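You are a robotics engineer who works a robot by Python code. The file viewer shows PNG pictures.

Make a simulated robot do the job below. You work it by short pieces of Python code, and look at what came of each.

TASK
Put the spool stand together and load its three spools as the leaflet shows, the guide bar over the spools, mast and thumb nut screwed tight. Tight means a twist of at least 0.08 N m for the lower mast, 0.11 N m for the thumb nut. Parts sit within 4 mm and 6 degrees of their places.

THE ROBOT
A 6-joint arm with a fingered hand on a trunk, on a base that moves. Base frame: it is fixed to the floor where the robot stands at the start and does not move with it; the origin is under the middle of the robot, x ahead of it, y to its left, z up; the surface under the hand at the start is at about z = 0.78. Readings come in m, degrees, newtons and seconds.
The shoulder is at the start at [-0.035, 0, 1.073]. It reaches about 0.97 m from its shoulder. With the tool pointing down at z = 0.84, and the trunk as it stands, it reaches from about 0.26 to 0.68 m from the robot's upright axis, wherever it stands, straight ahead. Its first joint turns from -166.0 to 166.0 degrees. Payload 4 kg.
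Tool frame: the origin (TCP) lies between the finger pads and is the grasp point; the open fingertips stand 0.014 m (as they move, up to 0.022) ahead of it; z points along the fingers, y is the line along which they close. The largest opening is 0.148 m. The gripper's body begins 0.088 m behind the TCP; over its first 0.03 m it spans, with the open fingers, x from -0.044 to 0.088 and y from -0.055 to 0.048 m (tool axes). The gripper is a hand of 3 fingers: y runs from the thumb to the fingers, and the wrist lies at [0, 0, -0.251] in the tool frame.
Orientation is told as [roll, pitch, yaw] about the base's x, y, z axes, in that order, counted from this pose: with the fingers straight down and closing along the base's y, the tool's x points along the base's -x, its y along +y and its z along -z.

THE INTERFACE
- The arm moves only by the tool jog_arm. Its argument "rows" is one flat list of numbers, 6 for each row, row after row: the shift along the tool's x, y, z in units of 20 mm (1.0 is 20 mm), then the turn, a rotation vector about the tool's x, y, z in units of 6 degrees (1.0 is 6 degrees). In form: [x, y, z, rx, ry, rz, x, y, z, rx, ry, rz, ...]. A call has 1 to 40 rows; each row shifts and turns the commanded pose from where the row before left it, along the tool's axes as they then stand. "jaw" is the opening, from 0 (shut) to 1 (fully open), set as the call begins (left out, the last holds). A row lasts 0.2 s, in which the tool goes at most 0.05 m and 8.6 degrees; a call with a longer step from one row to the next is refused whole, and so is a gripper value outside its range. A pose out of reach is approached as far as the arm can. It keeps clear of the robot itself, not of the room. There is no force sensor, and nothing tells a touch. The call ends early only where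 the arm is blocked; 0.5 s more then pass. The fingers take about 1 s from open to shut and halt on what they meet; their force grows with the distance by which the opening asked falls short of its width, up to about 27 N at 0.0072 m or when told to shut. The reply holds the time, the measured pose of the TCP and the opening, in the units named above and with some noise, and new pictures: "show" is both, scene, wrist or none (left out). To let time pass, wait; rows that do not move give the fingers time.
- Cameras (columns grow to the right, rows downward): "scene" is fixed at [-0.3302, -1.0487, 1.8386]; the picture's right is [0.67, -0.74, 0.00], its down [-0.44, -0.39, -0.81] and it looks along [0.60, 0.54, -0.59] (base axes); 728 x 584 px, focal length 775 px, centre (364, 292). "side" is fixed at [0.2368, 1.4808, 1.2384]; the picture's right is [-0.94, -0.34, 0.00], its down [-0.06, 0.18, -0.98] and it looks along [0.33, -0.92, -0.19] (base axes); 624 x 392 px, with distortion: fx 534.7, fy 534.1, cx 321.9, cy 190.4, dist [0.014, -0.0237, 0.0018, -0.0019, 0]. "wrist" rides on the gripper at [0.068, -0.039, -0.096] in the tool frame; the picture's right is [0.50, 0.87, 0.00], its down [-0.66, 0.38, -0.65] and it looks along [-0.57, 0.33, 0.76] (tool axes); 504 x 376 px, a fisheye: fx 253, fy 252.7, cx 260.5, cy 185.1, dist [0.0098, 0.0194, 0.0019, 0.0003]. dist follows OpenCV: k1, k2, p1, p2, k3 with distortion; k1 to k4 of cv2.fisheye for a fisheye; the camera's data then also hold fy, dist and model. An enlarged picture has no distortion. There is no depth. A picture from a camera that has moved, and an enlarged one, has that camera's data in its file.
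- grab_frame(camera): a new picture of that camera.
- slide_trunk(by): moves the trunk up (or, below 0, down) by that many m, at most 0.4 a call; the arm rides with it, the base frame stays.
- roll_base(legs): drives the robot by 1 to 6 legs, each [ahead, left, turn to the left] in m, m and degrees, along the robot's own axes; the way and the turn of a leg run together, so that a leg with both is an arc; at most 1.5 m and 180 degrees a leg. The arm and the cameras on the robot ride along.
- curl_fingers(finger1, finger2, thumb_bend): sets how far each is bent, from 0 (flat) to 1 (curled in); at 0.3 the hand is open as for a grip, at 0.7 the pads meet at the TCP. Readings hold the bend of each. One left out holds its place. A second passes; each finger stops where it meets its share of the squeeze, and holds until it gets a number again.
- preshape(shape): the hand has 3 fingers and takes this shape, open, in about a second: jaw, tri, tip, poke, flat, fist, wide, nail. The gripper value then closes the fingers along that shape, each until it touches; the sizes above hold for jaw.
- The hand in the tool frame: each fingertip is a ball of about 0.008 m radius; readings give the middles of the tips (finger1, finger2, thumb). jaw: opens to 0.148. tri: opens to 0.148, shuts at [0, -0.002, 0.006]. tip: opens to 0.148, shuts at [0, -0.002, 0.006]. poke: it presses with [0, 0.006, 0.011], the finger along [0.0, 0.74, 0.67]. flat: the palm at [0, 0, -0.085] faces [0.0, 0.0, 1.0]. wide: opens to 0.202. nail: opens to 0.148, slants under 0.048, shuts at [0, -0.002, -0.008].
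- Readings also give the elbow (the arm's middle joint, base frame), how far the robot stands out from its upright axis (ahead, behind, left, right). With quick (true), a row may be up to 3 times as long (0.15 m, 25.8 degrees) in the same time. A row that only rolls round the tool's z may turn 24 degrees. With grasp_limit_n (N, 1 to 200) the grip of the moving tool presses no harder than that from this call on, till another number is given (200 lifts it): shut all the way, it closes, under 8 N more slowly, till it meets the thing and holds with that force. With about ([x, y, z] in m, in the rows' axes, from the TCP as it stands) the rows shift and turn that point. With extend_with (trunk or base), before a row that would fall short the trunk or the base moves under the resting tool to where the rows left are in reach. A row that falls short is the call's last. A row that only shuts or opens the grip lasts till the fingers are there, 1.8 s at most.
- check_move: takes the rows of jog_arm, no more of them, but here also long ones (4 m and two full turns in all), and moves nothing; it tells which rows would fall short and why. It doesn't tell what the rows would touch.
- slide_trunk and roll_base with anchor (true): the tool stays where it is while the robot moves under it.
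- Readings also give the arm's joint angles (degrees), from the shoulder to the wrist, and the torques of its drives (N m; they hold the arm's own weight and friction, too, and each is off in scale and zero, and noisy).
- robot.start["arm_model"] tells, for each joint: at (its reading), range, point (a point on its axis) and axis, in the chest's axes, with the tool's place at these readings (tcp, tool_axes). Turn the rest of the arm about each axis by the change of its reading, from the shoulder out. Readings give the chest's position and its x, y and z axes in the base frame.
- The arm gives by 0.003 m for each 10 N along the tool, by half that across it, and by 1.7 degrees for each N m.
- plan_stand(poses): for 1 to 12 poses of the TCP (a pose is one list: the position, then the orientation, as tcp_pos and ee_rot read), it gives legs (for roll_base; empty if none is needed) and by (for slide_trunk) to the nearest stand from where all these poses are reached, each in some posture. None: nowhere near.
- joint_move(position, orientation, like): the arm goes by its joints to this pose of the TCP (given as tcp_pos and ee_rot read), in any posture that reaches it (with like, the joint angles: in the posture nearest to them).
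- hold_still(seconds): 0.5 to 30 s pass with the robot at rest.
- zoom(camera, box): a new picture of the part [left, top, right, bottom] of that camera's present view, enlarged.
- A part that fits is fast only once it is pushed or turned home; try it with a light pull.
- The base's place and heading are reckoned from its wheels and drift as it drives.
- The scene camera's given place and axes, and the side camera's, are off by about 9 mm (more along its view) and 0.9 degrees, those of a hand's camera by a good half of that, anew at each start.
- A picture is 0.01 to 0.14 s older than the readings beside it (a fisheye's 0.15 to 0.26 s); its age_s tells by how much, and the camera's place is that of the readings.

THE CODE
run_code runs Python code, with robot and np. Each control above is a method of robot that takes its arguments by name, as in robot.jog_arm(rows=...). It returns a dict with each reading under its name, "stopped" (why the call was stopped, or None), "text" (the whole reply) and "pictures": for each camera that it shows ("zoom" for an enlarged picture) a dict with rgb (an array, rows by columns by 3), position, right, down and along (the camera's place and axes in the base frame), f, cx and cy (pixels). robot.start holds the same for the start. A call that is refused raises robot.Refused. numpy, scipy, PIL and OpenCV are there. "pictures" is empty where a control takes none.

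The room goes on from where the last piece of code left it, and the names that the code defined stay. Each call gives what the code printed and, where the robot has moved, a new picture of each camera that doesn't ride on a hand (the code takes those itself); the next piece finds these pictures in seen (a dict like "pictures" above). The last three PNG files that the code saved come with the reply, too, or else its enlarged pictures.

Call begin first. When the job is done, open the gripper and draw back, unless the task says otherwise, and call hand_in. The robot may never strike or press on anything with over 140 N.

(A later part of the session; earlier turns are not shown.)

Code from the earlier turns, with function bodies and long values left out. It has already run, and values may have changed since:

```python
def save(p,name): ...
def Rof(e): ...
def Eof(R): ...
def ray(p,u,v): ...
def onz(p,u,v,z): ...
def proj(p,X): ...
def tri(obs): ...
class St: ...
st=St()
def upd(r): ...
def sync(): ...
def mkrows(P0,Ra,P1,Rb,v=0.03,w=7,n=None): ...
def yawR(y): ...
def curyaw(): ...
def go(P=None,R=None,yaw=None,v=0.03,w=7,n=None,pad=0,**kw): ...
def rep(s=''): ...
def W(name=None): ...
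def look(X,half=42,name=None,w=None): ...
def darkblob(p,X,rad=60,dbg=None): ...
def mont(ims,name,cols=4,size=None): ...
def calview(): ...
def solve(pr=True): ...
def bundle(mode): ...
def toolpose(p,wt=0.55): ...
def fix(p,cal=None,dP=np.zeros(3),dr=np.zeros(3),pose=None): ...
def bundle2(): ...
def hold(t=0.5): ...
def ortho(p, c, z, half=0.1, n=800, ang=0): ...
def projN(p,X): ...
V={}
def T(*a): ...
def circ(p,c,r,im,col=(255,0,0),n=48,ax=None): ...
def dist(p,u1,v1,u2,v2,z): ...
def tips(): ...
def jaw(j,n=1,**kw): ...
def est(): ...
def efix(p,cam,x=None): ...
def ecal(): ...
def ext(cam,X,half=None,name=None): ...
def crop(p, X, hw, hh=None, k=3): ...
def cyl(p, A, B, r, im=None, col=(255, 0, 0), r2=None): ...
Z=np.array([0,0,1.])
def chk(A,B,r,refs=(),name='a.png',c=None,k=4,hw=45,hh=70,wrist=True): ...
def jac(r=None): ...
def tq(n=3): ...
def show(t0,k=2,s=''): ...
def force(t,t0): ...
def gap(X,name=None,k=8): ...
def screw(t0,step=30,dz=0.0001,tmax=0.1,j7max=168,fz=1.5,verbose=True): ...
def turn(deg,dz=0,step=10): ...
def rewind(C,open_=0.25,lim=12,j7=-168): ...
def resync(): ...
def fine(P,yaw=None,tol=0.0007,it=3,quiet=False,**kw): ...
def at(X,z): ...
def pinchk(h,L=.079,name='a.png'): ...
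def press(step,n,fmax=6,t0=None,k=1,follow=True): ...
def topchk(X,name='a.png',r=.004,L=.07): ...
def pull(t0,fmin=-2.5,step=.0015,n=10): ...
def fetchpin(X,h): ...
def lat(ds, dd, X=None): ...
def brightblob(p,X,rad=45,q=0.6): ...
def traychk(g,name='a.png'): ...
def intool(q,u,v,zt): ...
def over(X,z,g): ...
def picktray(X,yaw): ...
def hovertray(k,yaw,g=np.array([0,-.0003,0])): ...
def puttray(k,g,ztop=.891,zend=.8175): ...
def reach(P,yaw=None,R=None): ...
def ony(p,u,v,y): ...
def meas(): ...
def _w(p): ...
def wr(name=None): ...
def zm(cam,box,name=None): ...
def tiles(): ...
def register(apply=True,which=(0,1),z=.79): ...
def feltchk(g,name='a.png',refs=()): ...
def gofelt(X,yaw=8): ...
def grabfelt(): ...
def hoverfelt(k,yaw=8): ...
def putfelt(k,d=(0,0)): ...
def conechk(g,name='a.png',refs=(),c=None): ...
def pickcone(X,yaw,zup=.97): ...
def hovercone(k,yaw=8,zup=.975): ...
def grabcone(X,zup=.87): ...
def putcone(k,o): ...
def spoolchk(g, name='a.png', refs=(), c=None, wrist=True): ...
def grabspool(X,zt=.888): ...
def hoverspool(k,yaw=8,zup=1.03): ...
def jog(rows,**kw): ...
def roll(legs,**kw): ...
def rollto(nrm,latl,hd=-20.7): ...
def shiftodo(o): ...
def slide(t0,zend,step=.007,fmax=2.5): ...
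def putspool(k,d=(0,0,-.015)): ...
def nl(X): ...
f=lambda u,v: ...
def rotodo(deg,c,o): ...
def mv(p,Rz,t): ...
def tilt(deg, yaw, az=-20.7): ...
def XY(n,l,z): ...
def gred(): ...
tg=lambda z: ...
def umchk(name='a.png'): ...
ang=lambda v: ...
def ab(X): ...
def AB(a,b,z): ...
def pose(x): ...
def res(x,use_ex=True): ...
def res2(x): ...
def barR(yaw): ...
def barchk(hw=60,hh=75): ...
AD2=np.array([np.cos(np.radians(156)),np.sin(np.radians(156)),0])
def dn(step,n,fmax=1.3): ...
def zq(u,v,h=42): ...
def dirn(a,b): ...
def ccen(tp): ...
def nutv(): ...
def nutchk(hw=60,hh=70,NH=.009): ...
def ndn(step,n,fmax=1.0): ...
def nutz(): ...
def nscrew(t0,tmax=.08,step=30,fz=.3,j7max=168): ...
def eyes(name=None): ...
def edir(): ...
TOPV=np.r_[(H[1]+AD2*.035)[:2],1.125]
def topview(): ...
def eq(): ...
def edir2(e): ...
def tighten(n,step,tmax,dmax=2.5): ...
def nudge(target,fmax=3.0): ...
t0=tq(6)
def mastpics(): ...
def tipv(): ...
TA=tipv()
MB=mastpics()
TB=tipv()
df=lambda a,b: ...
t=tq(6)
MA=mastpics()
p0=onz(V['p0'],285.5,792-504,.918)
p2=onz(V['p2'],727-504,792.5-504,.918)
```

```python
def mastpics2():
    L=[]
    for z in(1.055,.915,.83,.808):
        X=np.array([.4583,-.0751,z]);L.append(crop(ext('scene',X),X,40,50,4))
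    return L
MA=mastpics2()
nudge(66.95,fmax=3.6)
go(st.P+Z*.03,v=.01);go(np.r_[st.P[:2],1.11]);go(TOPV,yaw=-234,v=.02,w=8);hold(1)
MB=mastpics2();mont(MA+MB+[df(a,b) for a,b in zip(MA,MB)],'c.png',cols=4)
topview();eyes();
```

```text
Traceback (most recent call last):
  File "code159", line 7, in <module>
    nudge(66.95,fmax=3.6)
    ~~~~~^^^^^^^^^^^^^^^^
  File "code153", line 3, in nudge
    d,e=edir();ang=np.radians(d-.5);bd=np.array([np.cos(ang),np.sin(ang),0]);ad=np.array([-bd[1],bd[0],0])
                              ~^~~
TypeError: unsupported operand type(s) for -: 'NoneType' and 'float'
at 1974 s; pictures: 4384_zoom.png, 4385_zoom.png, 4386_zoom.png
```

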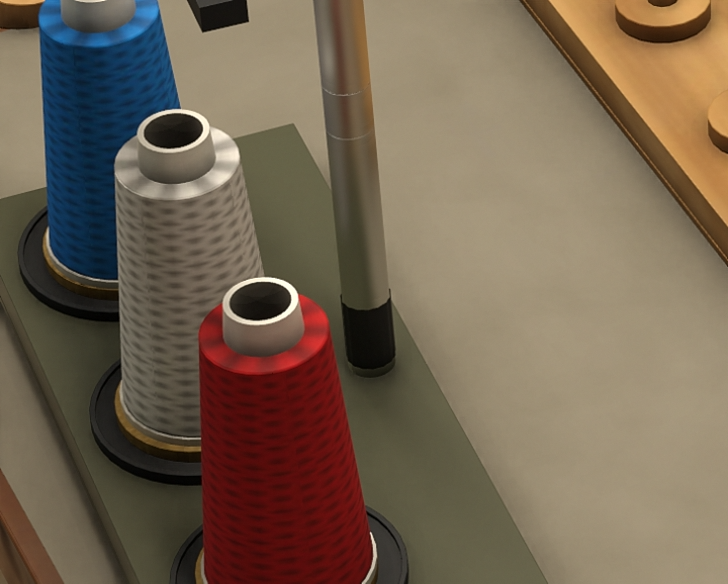

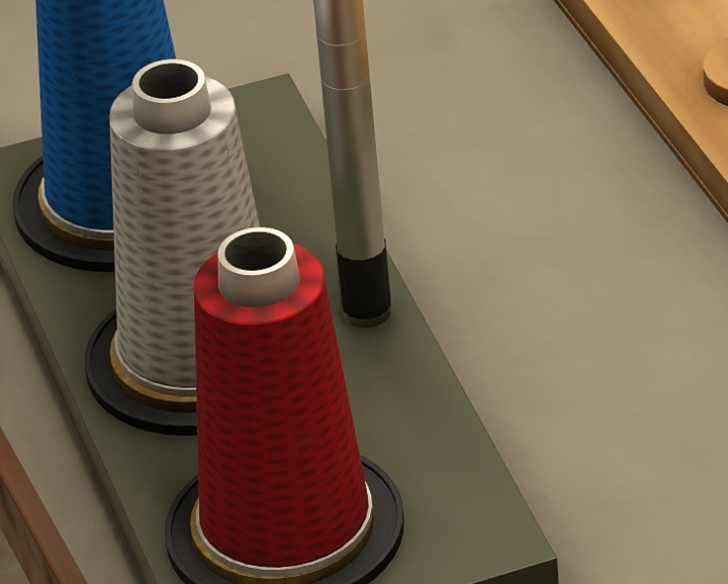

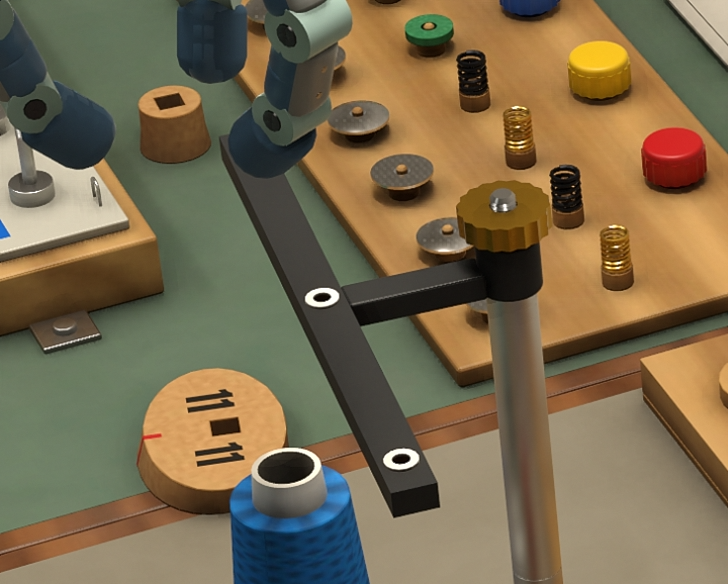

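```python
def nudge(target,fmax=3.0):
    d=edir2(eq());ang=np.radians(d-.5);bd=np.array([np.cos(ang),np.sin(ang),0]);ad=np.array([-bd[1],bd[0],0])
    em=np.array([.4586,-.0751,0])+ad*.060
    CP=em+bd*.078-ad*.007
    go(np.r_[st.P[:2],1.11]);go(yaw=-174,v=.02,w=8)
    tp=tips();k=int(np.argmin([(st.R@t)@ad for t in tp]))
    TG=CP-ad*(.008+.004);TG[2]=1.0358;PP=TG-st.R@tp[k]
    go(np.r_[PP[:2],1.09],v=.02);fine(PP+Z*.016);go(PP,v=.008);t0=tq(3)
    e=eq();print(edir2(e))
    for i in range(24):
        d2=edir2(e);go(st.P+AD2*(.001 if d2<target-2.2 else .0005));t=tq(2);F=force(t,t0);e=eq()
        print(i,np.round(F,1),[None if o is None else np.round(o,1).tolist() for o in e],round(edir2(e),2))
        if np.hypot(*F[:2])>fmax or edir2(e)>target: break
    go(st.P-AD2*.006);hold(1);print('released',edir2(eq()))
p=V['ep']
nudge(66.85,fmax=3.6)
go(st.P+Z*.03,v=.01);go(np.r_[st.P[:2],1.11]);go(TOPV,yaw=-234,v=.02,w=8);hold(1)
MB=mastpics2();mont(MA+MB+[df(a,b) for a,b in zip(MA,MB)],'c.png',cols=4)
topview();eyes();
```

```text
fine [0.4298 0.0249 1.0577] err [-0.5  0.4 -0.3] it 1 E [0.2, 0.0, -169.2]
64.38734875225785
0 [-0.1 -0.   0.4] [None, [321.5, 296.9], [402.0, 458.6]] 64.39
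1 [-0.2 -0.   0.2] [None, [321.5, 296.9], [402.0, 458.5]] 64.4
2 [0.  0.1 0.1] [None, [321.3, 297.1], [401.8, 458.7]] 64.42
3 [ 0.3 -0.3  0.4] [None, [320.8, 297.2], [401.8, 458.8]] 64.5
4 [ 1.  -0.4  0.6] [None, [320.6, 297.5], [402.1, 458.8]] 64.61
5 [ 1.7 -1.   0.5] [None, [320.6, 297.9], [402.6, 458.9]] 64.73
6 [ 1.7 -1.1 -0.4] [None, [321.4, 299.1], [406.2, 459.8]] 65.22
7 [ 2.  -1.6  0. ] [None, [321.4, 299.5], [407.8, 459.2]] 65.58
8 [ 2.1 -2.   0.2] [None, [321.6, 299.8], [409.3, 459.3]] 65.81
9 [ 2.  -2.1  0.6] [None, [321.8, 300.2], [411.2, 459.3]] 66.13
10 [ 1.5 -1.5  0.5] [None, [322.6, 301.3], [415.2, 460.1]] 66.69
11 [ 1.8 -1.3  0.6] [None, [323.2, 302.2], [418.3, 460.7]] 67.13
released 66.91218964777597
eyes px [None, [324.3, 301.6], [418.0, 460.0]]
at 2007 s; pictures: scene, side, c.png, a.png, b.png
```

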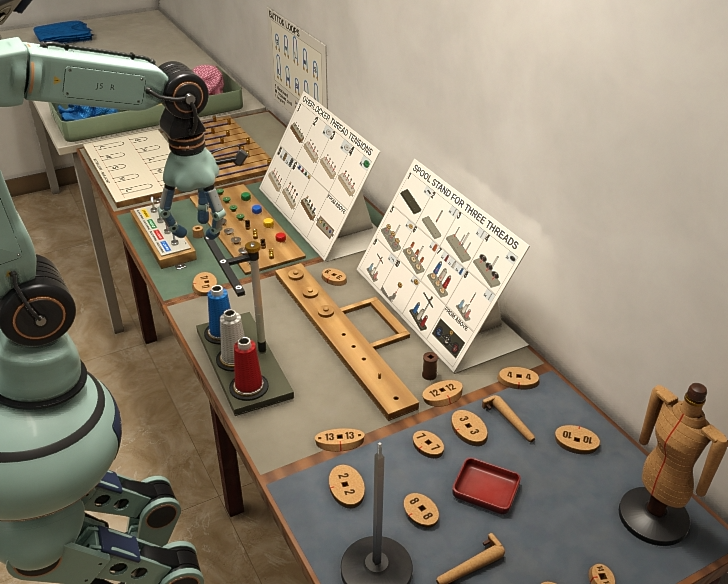

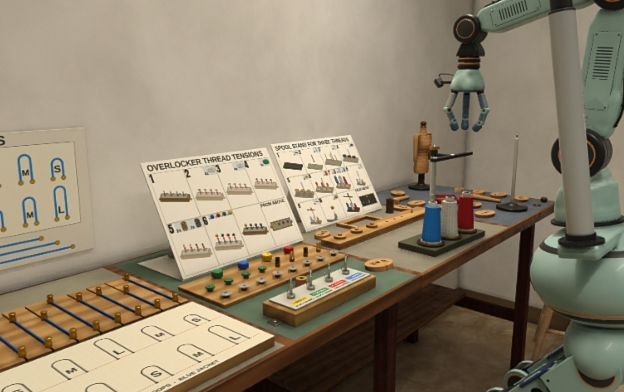

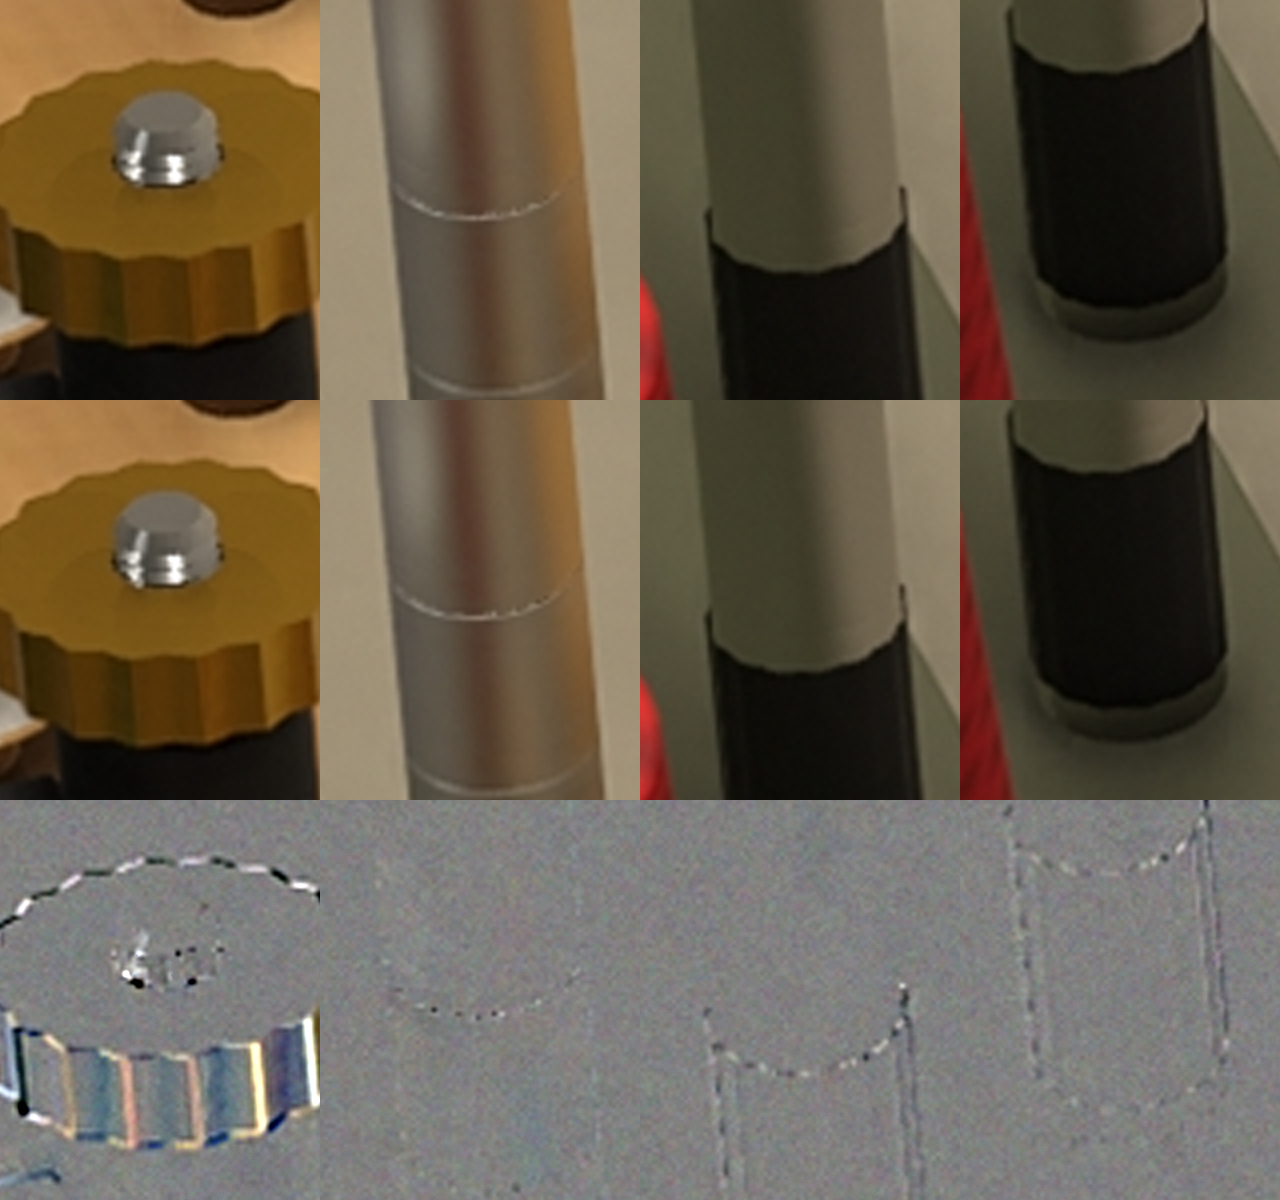

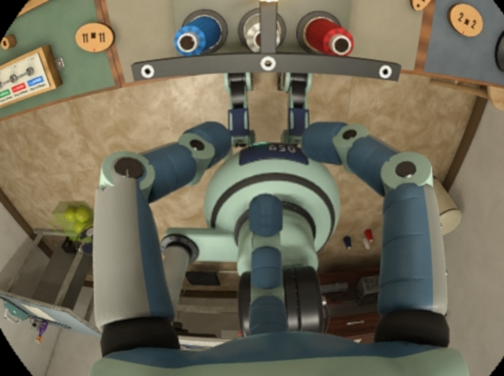

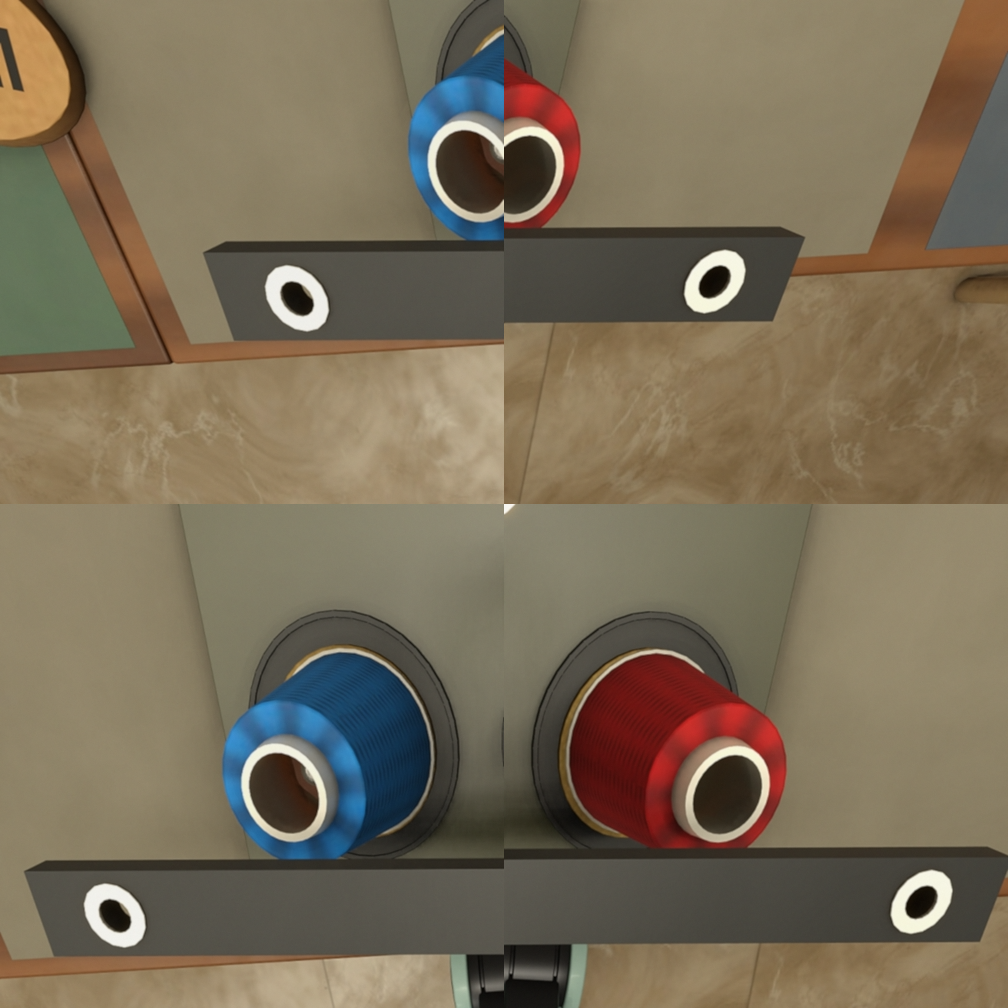

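```python
p0=onz(V['p0'],284,792-504,.918);p2=onz(V['p2'],727-504,794-504,.918)
e0=onz(V['e0'],297,298,1.0405);e2=onz(V['e2'],715-504,281.5,1.0405)
print(dirn(p0,p2),dirn(e0,e2),np.linalg.norm(e0-e2),'off mm',(e0-p0)[:2]*1e3,(e2-p2)[:2]*1e3,((e0+e2-p0-p2)/2)[:2]*1e3)
for pp in([.45,-.05,1.15],[.52,-.25,1.15]):
    print(reach(pp)[:25]);go(pp,v=.025)
jaw(1.0,5);hold(3);rep()
X=np.array([.42,-.06,.925])
ext('scene',X,125,'a.png');ext('side',X,95,'b.png')
mont([ext('side',[.405,-.052,.835],42),ext('scene',[.405,-.052,.83],62)],'c.png');eyes();
```

```text
65.9175329201552 66.87198791660421 0.18433104325607172 off mm [-1.6665  1.6073] [0.9847 0.0141] [-0.3409  0.8107]
every row is in reach
fin
every row is in reach
fin
 P [ 0.5213 -0.2461  1.15  ] E [-0.2, -0.1, 130.8] err mm [ 1.3  3.9 -0. ] deg [ 0.2 -0.1 -0.6] op 0.147 tq [1.92, -16.07, -0.83, -6.33, 0.03, -0.02, -0.03] j [13.6, 13.5, 0.0, 73.9, 2.5, 83.2, 106.8]
eyes px [[238.5, 157.2], [324.3, 301.6], [418.0, 460.0]]
  dir 66.93 len 183.6
at 2015 s; pictures: scene, side, a.png, b.png, c.png
```

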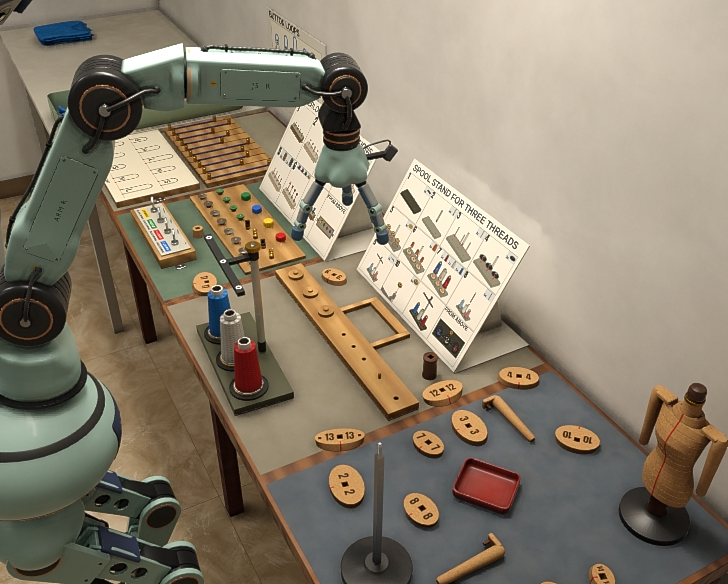

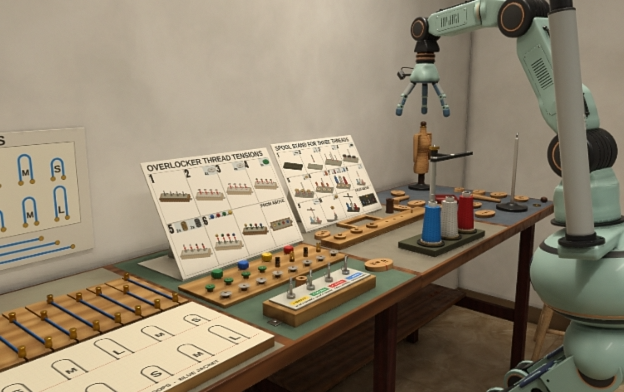

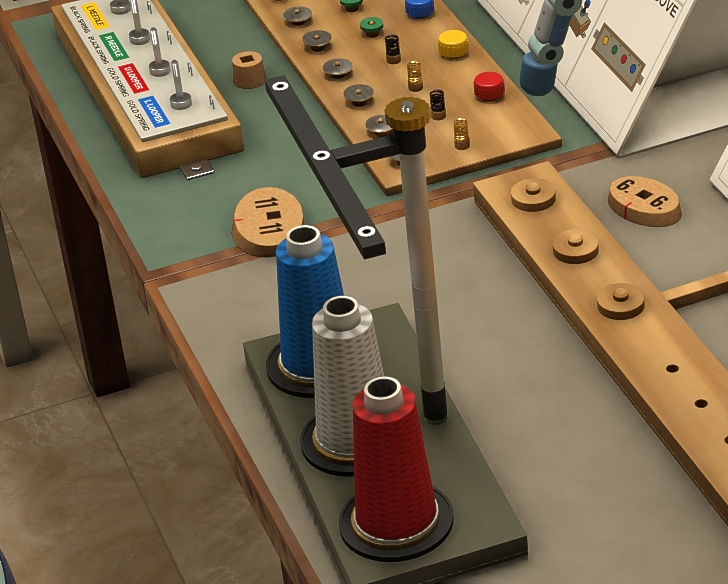

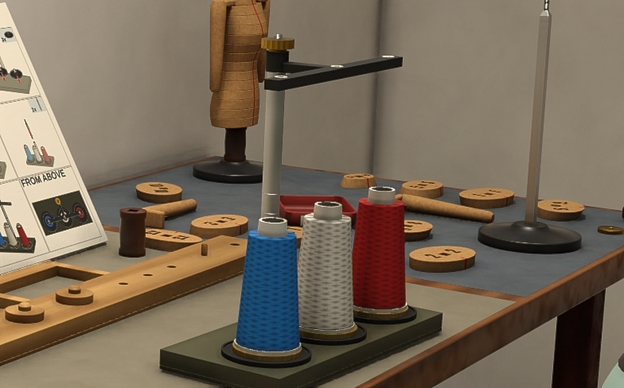

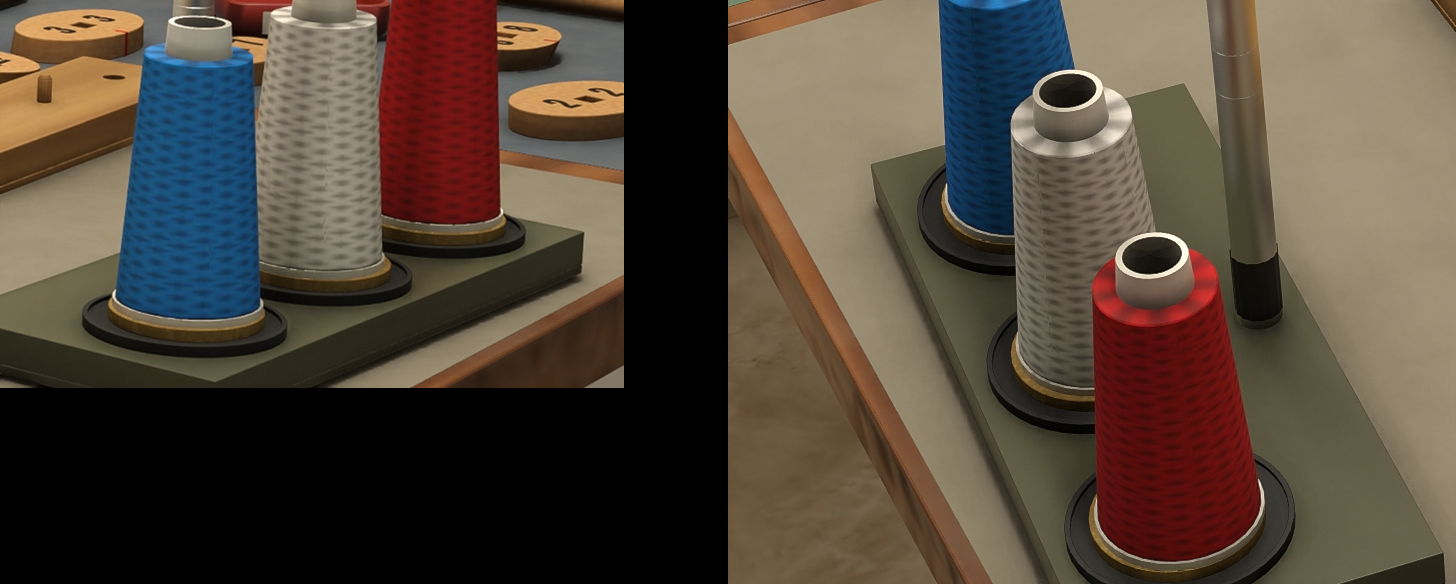

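```python
a=np.asarray(robot.start['pictures']['scene']['rgb']).astype(float);b=np.asarray(robot.grab_frame(camera='scene')['pictures']['scene']['rgb']).astype(float)
mont([a,np.clip(np.abs(a-b)*3,0,255)],'a.png')
zm('scene',[345,180,545,375],'b.png')
hold(5);eyes();print(st.r['opening'])
```

```text
eyes px [[238.5, 157.2], [324.3, 301.6], [418.0, 460.0]]
  dir 66.93 len 183.6
0.147
at 2020 s; pictures: scene, side, a.png, b.png
```

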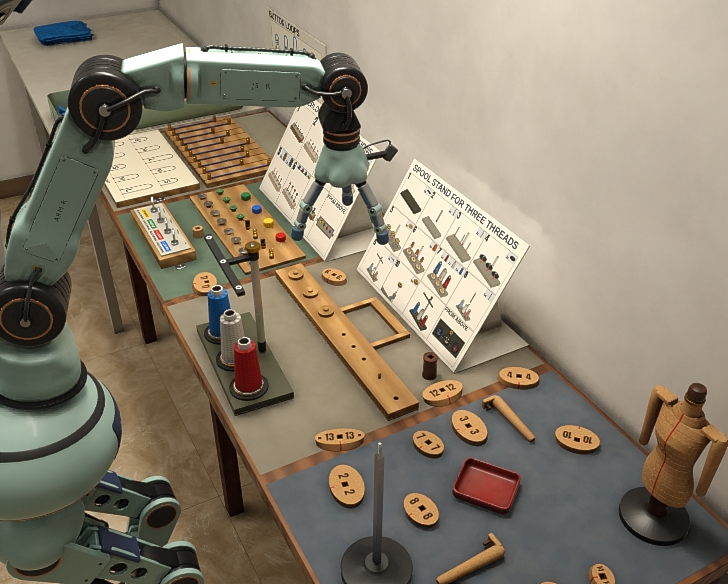

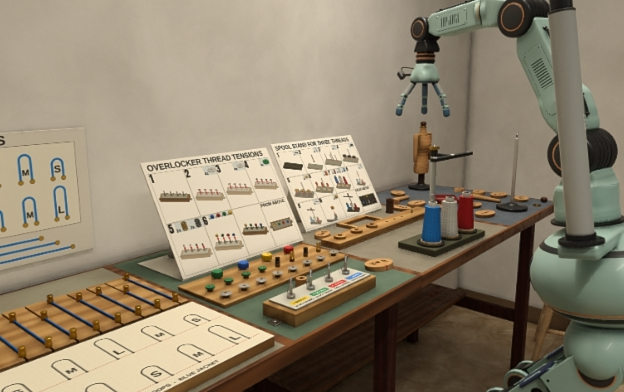

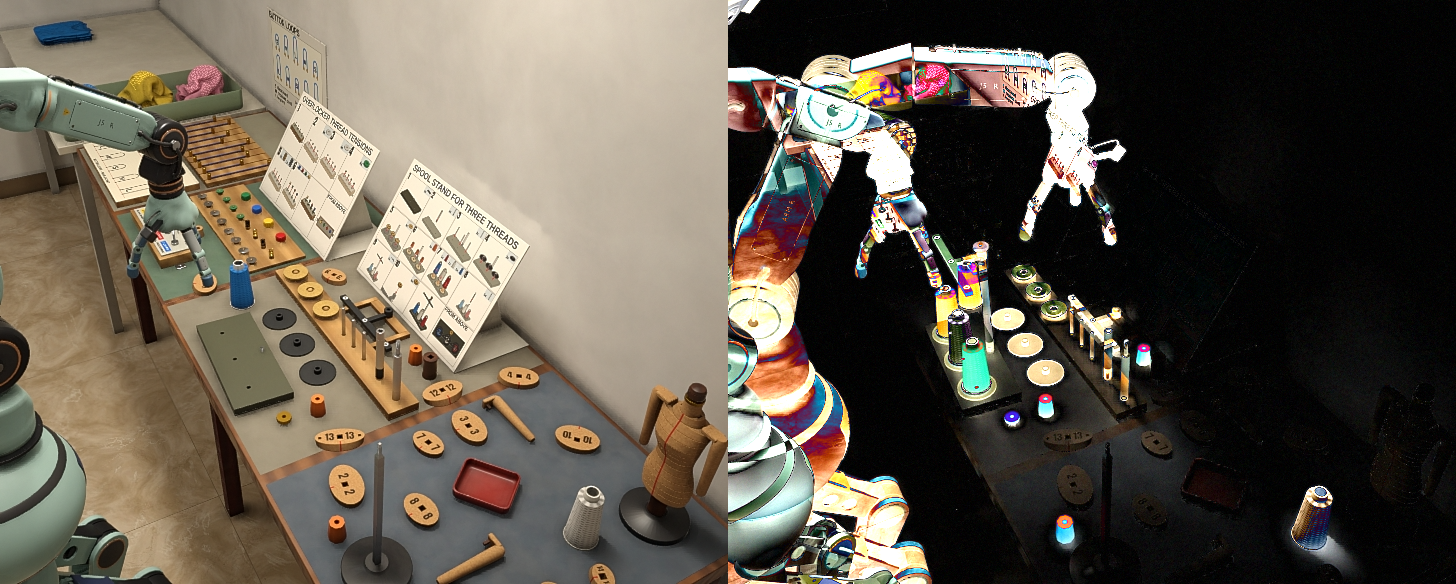

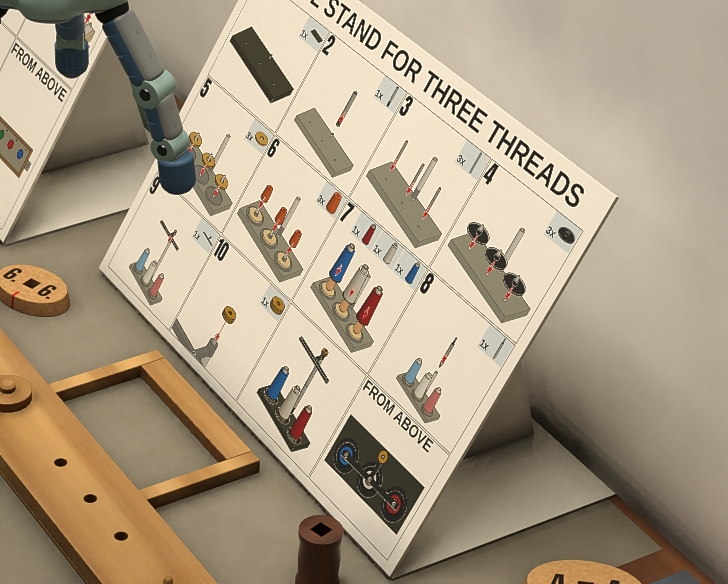

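Request:
hand_in()

```text
Handed in.
```

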